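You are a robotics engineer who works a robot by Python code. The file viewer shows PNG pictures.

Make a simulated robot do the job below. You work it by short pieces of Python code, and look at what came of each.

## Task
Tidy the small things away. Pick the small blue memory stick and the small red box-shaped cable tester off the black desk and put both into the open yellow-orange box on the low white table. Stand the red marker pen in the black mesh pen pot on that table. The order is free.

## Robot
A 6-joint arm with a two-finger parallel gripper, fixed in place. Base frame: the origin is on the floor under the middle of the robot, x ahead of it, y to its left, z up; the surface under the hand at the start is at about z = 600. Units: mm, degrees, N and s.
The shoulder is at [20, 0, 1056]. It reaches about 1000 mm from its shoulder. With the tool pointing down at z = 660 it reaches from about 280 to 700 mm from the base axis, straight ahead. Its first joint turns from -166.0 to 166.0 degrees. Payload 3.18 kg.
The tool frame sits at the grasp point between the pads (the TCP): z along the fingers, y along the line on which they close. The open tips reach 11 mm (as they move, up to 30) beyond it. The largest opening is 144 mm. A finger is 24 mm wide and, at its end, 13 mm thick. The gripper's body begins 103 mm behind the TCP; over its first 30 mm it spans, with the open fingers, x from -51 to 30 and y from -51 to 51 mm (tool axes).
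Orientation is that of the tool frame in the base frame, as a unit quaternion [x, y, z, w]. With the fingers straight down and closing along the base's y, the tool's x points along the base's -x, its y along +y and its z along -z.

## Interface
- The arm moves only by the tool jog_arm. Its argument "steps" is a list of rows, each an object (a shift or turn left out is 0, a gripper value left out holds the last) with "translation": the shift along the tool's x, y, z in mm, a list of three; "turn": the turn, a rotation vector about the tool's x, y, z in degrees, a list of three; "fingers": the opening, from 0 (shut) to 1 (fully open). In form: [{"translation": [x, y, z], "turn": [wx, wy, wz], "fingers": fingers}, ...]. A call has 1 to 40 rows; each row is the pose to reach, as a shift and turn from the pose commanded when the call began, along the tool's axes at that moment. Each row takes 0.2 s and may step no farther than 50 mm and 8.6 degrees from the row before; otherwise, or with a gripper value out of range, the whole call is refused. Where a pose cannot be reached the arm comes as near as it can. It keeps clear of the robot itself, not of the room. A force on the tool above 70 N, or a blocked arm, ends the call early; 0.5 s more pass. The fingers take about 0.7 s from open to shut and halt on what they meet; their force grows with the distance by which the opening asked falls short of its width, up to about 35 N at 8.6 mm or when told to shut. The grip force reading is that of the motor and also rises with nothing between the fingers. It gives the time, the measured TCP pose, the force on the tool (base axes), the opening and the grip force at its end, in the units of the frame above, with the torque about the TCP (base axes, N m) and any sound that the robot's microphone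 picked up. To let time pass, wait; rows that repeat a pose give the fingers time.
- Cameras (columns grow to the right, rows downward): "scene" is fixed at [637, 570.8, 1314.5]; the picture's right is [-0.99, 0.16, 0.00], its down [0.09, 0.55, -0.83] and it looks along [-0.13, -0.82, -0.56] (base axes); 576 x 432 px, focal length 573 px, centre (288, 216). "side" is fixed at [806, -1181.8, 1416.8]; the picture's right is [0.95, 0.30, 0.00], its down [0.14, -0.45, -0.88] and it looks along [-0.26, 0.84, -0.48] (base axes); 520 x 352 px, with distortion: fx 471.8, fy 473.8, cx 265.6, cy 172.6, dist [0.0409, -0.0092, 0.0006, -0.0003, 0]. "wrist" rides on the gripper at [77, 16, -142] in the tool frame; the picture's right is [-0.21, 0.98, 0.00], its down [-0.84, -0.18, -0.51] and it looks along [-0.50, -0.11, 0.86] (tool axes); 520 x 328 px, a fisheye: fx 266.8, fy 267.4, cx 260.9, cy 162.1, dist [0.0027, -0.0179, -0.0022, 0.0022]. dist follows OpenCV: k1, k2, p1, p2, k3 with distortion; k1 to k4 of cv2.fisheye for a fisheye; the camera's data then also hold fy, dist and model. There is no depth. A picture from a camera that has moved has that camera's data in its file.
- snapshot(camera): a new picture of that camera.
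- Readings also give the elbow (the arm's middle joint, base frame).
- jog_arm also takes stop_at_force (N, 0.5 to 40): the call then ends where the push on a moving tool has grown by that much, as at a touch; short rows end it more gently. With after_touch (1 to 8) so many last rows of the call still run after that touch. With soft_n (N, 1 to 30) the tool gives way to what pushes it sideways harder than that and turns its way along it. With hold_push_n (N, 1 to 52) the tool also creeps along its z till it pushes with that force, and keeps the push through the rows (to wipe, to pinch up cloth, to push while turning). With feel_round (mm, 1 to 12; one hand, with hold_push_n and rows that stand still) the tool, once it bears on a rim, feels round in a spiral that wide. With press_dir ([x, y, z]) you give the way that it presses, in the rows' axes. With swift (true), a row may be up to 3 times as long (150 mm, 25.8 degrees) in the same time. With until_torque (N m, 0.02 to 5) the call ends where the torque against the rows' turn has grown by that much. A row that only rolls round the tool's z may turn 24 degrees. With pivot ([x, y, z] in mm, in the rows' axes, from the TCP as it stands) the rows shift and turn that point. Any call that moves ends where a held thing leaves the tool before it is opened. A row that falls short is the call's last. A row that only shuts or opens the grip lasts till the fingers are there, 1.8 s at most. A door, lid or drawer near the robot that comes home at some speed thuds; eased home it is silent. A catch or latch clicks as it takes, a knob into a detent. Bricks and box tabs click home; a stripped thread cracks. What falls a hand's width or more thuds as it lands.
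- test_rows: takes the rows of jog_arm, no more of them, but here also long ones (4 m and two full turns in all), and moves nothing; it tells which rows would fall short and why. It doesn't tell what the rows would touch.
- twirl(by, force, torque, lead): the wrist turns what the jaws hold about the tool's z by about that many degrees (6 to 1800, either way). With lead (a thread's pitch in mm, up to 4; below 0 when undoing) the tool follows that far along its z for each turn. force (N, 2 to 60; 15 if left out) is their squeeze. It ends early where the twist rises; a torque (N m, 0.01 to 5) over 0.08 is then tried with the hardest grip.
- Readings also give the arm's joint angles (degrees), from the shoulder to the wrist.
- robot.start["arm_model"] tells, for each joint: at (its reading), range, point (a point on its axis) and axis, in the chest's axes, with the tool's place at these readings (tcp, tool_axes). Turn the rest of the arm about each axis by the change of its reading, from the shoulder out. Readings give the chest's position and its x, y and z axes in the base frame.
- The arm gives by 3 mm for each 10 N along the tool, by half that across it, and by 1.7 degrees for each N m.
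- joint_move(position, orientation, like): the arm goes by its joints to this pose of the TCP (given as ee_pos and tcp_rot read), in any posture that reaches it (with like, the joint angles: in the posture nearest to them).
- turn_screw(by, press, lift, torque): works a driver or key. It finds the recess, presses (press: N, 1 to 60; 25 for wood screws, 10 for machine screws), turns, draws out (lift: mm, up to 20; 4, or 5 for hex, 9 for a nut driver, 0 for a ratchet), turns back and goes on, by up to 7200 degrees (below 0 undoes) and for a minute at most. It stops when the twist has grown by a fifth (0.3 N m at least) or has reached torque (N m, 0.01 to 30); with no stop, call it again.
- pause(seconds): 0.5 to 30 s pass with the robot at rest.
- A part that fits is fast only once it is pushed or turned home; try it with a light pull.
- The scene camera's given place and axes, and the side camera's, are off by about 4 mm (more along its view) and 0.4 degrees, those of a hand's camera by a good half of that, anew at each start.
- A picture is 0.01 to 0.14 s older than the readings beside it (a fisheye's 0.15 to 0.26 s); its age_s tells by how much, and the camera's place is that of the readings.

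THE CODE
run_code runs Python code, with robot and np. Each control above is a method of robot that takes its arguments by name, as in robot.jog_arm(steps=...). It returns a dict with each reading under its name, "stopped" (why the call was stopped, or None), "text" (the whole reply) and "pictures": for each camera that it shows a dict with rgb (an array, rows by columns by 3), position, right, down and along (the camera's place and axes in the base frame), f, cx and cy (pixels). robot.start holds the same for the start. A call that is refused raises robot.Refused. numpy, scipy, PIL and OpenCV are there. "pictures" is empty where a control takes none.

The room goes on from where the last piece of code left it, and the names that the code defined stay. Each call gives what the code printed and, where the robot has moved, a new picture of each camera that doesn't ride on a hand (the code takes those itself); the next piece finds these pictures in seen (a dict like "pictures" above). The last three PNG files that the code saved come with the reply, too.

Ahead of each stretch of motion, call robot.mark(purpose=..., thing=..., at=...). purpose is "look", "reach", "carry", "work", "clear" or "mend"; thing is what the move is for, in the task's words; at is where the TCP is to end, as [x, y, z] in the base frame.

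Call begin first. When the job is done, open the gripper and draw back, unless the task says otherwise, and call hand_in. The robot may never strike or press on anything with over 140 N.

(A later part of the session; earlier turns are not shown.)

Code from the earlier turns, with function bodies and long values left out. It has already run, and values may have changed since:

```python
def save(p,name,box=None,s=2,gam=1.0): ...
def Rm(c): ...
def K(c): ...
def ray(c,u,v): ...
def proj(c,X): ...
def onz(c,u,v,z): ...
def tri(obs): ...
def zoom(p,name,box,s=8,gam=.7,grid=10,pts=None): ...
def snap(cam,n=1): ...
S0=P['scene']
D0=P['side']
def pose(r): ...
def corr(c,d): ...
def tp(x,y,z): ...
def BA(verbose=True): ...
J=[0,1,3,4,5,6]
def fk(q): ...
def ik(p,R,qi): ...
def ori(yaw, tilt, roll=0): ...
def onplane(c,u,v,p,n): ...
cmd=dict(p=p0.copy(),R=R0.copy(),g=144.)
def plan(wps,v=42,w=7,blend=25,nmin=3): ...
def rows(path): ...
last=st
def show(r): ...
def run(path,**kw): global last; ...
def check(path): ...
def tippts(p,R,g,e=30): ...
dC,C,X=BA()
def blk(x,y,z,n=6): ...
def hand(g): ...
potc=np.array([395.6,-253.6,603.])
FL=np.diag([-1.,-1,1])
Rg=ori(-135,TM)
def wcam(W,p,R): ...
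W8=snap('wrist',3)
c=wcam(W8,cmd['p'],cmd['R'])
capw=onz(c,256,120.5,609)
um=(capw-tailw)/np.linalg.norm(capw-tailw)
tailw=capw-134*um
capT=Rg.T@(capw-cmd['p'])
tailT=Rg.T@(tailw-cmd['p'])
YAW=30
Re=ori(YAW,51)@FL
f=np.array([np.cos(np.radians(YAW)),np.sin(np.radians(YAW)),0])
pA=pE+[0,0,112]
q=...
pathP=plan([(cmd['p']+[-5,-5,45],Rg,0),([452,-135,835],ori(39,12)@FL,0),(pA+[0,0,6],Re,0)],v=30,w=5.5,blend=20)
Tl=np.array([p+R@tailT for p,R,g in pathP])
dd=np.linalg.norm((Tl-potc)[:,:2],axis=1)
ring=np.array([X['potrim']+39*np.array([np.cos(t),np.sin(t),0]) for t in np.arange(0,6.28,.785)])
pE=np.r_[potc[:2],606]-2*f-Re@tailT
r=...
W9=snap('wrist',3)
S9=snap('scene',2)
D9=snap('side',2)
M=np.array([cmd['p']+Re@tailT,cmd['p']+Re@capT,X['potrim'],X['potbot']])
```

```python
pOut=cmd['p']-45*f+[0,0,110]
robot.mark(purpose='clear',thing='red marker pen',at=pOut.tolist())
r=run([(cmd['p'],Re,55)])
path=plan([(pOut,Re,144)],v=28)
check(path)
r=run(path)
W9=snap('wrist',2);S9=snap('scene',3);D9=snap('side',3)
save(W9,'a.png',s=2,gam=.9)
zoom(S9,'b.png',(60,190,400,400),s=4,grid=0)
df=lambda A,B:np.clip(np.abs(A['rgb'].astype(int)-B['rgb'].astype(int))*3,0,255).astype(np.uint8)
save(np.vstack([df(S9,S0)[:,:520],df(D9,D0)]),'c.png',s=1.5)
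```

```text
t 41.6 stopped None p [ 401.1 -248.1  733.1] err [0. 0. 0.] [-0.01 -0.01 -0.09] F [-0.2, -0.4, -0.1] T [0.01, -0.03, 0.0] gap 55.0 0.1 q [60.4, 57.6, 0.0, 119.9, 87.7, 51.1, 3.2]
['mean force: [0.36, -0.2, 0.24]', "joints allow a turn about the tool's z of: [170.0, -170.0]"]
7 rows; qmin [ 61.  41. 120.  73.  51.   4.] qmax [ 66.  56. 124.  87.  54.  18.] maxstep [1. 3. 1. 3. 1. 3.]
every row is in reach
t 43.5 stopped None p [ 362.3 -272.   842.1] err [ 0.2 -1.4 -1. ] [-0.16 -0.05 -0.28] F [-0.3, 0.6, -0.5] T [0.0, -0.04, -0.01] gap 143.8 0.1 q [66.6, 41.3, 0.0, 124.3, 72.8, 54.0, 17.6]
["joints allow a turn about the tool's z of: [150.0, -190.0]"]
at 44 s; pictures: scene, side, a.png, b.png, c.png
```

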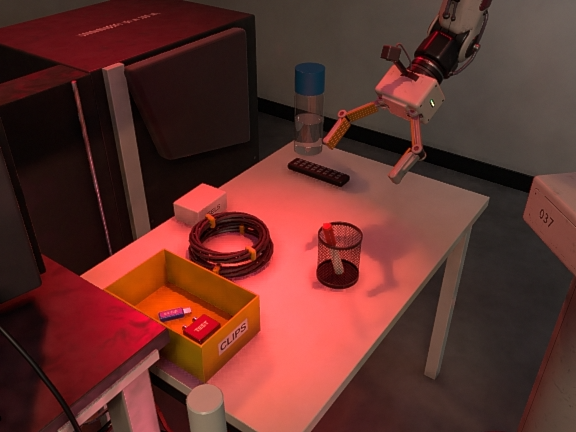

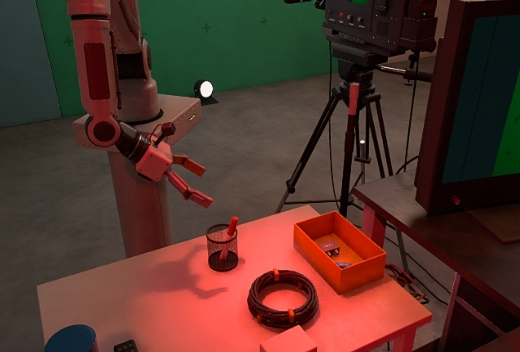

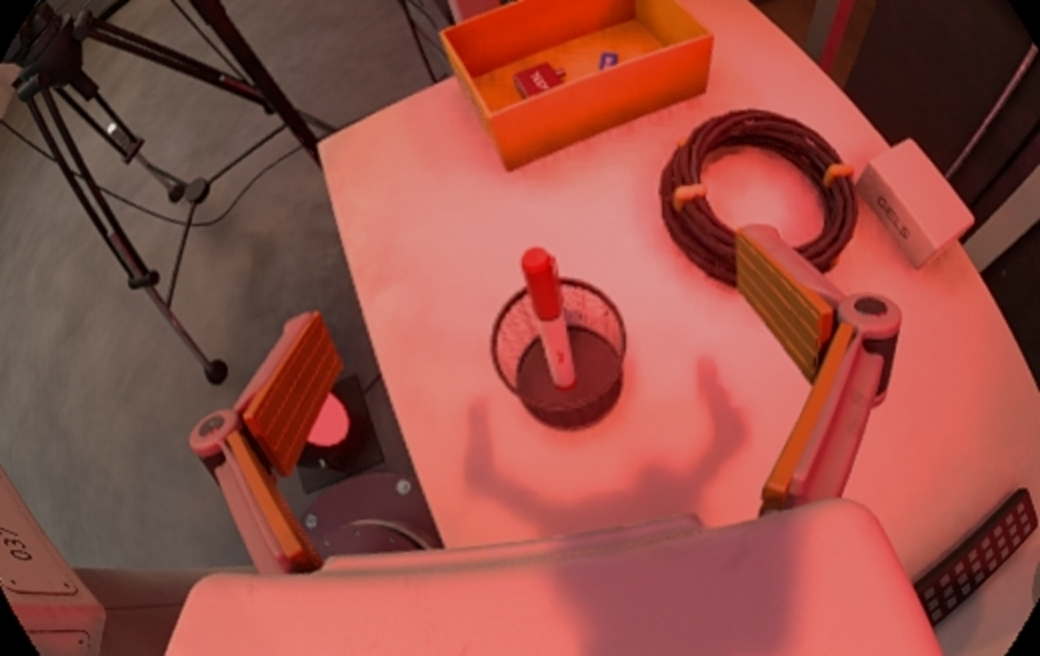

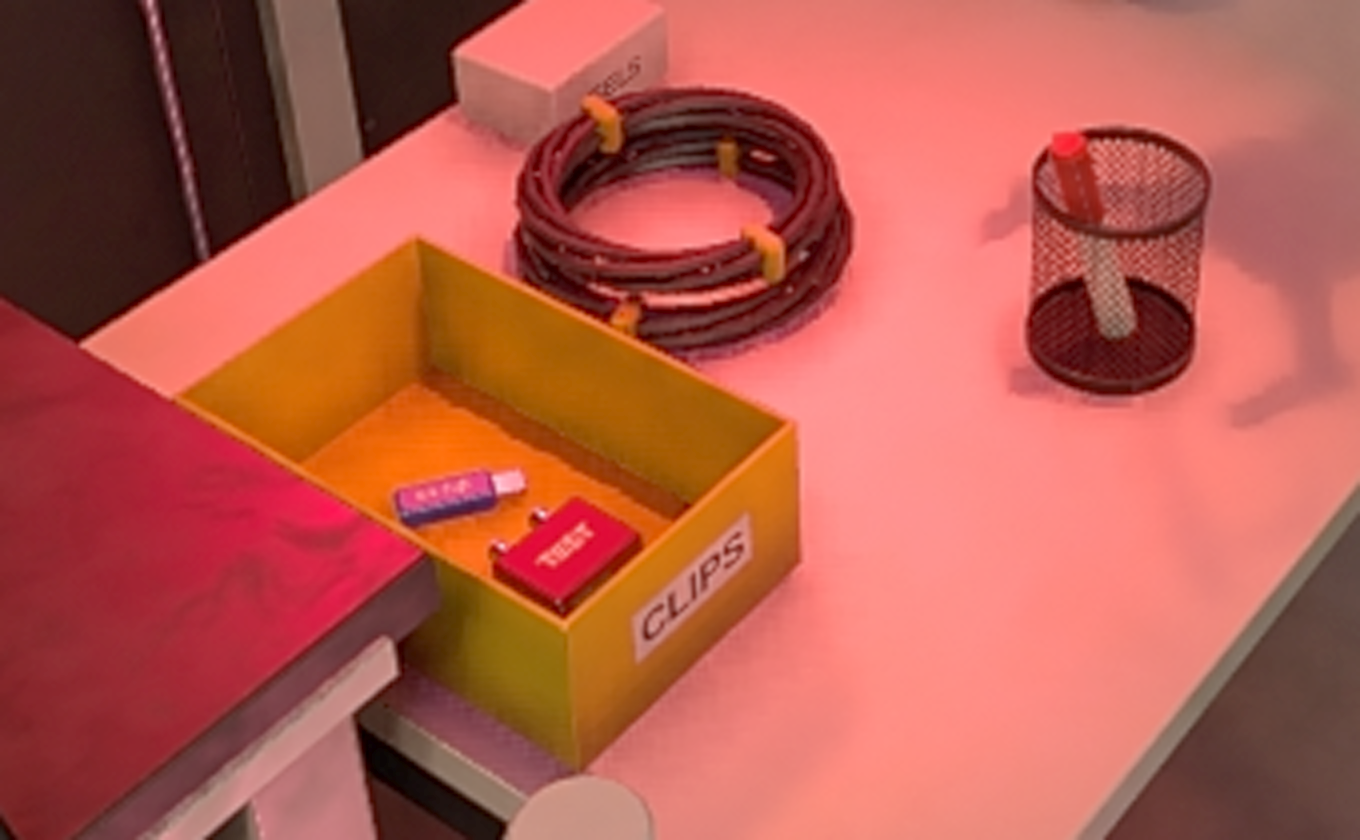

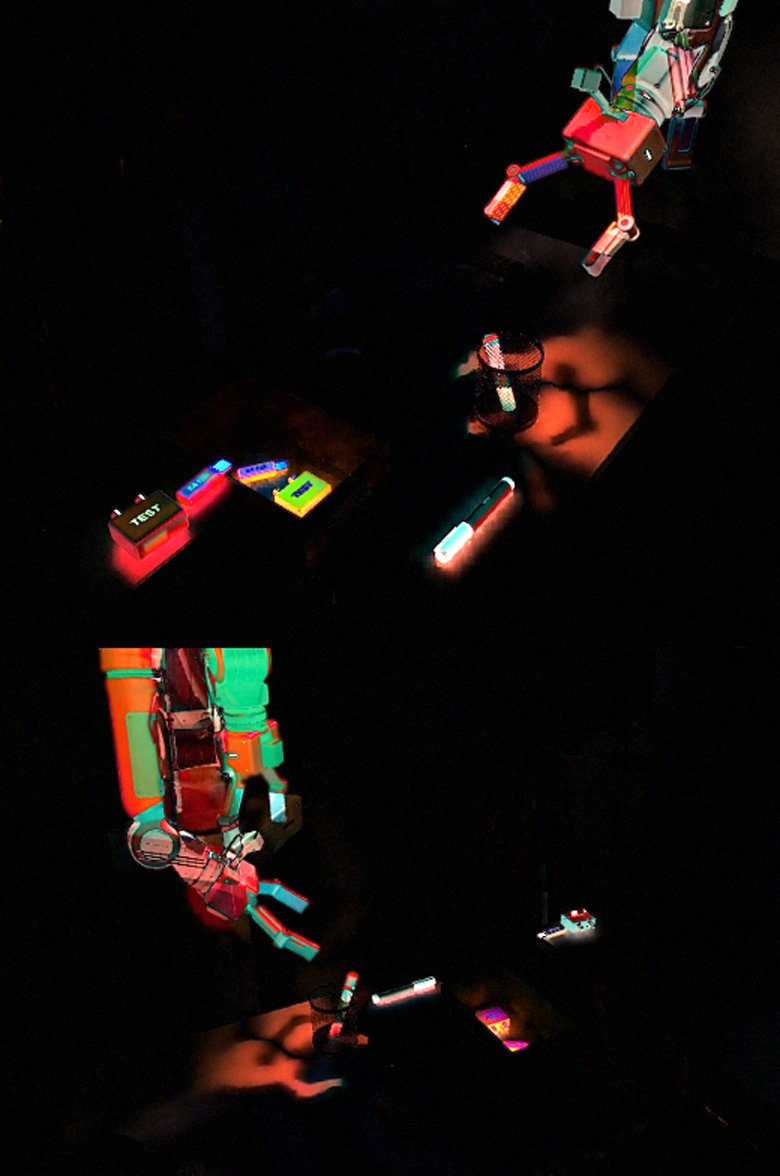

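Request:
hand_in()

```text
Handed in.
```

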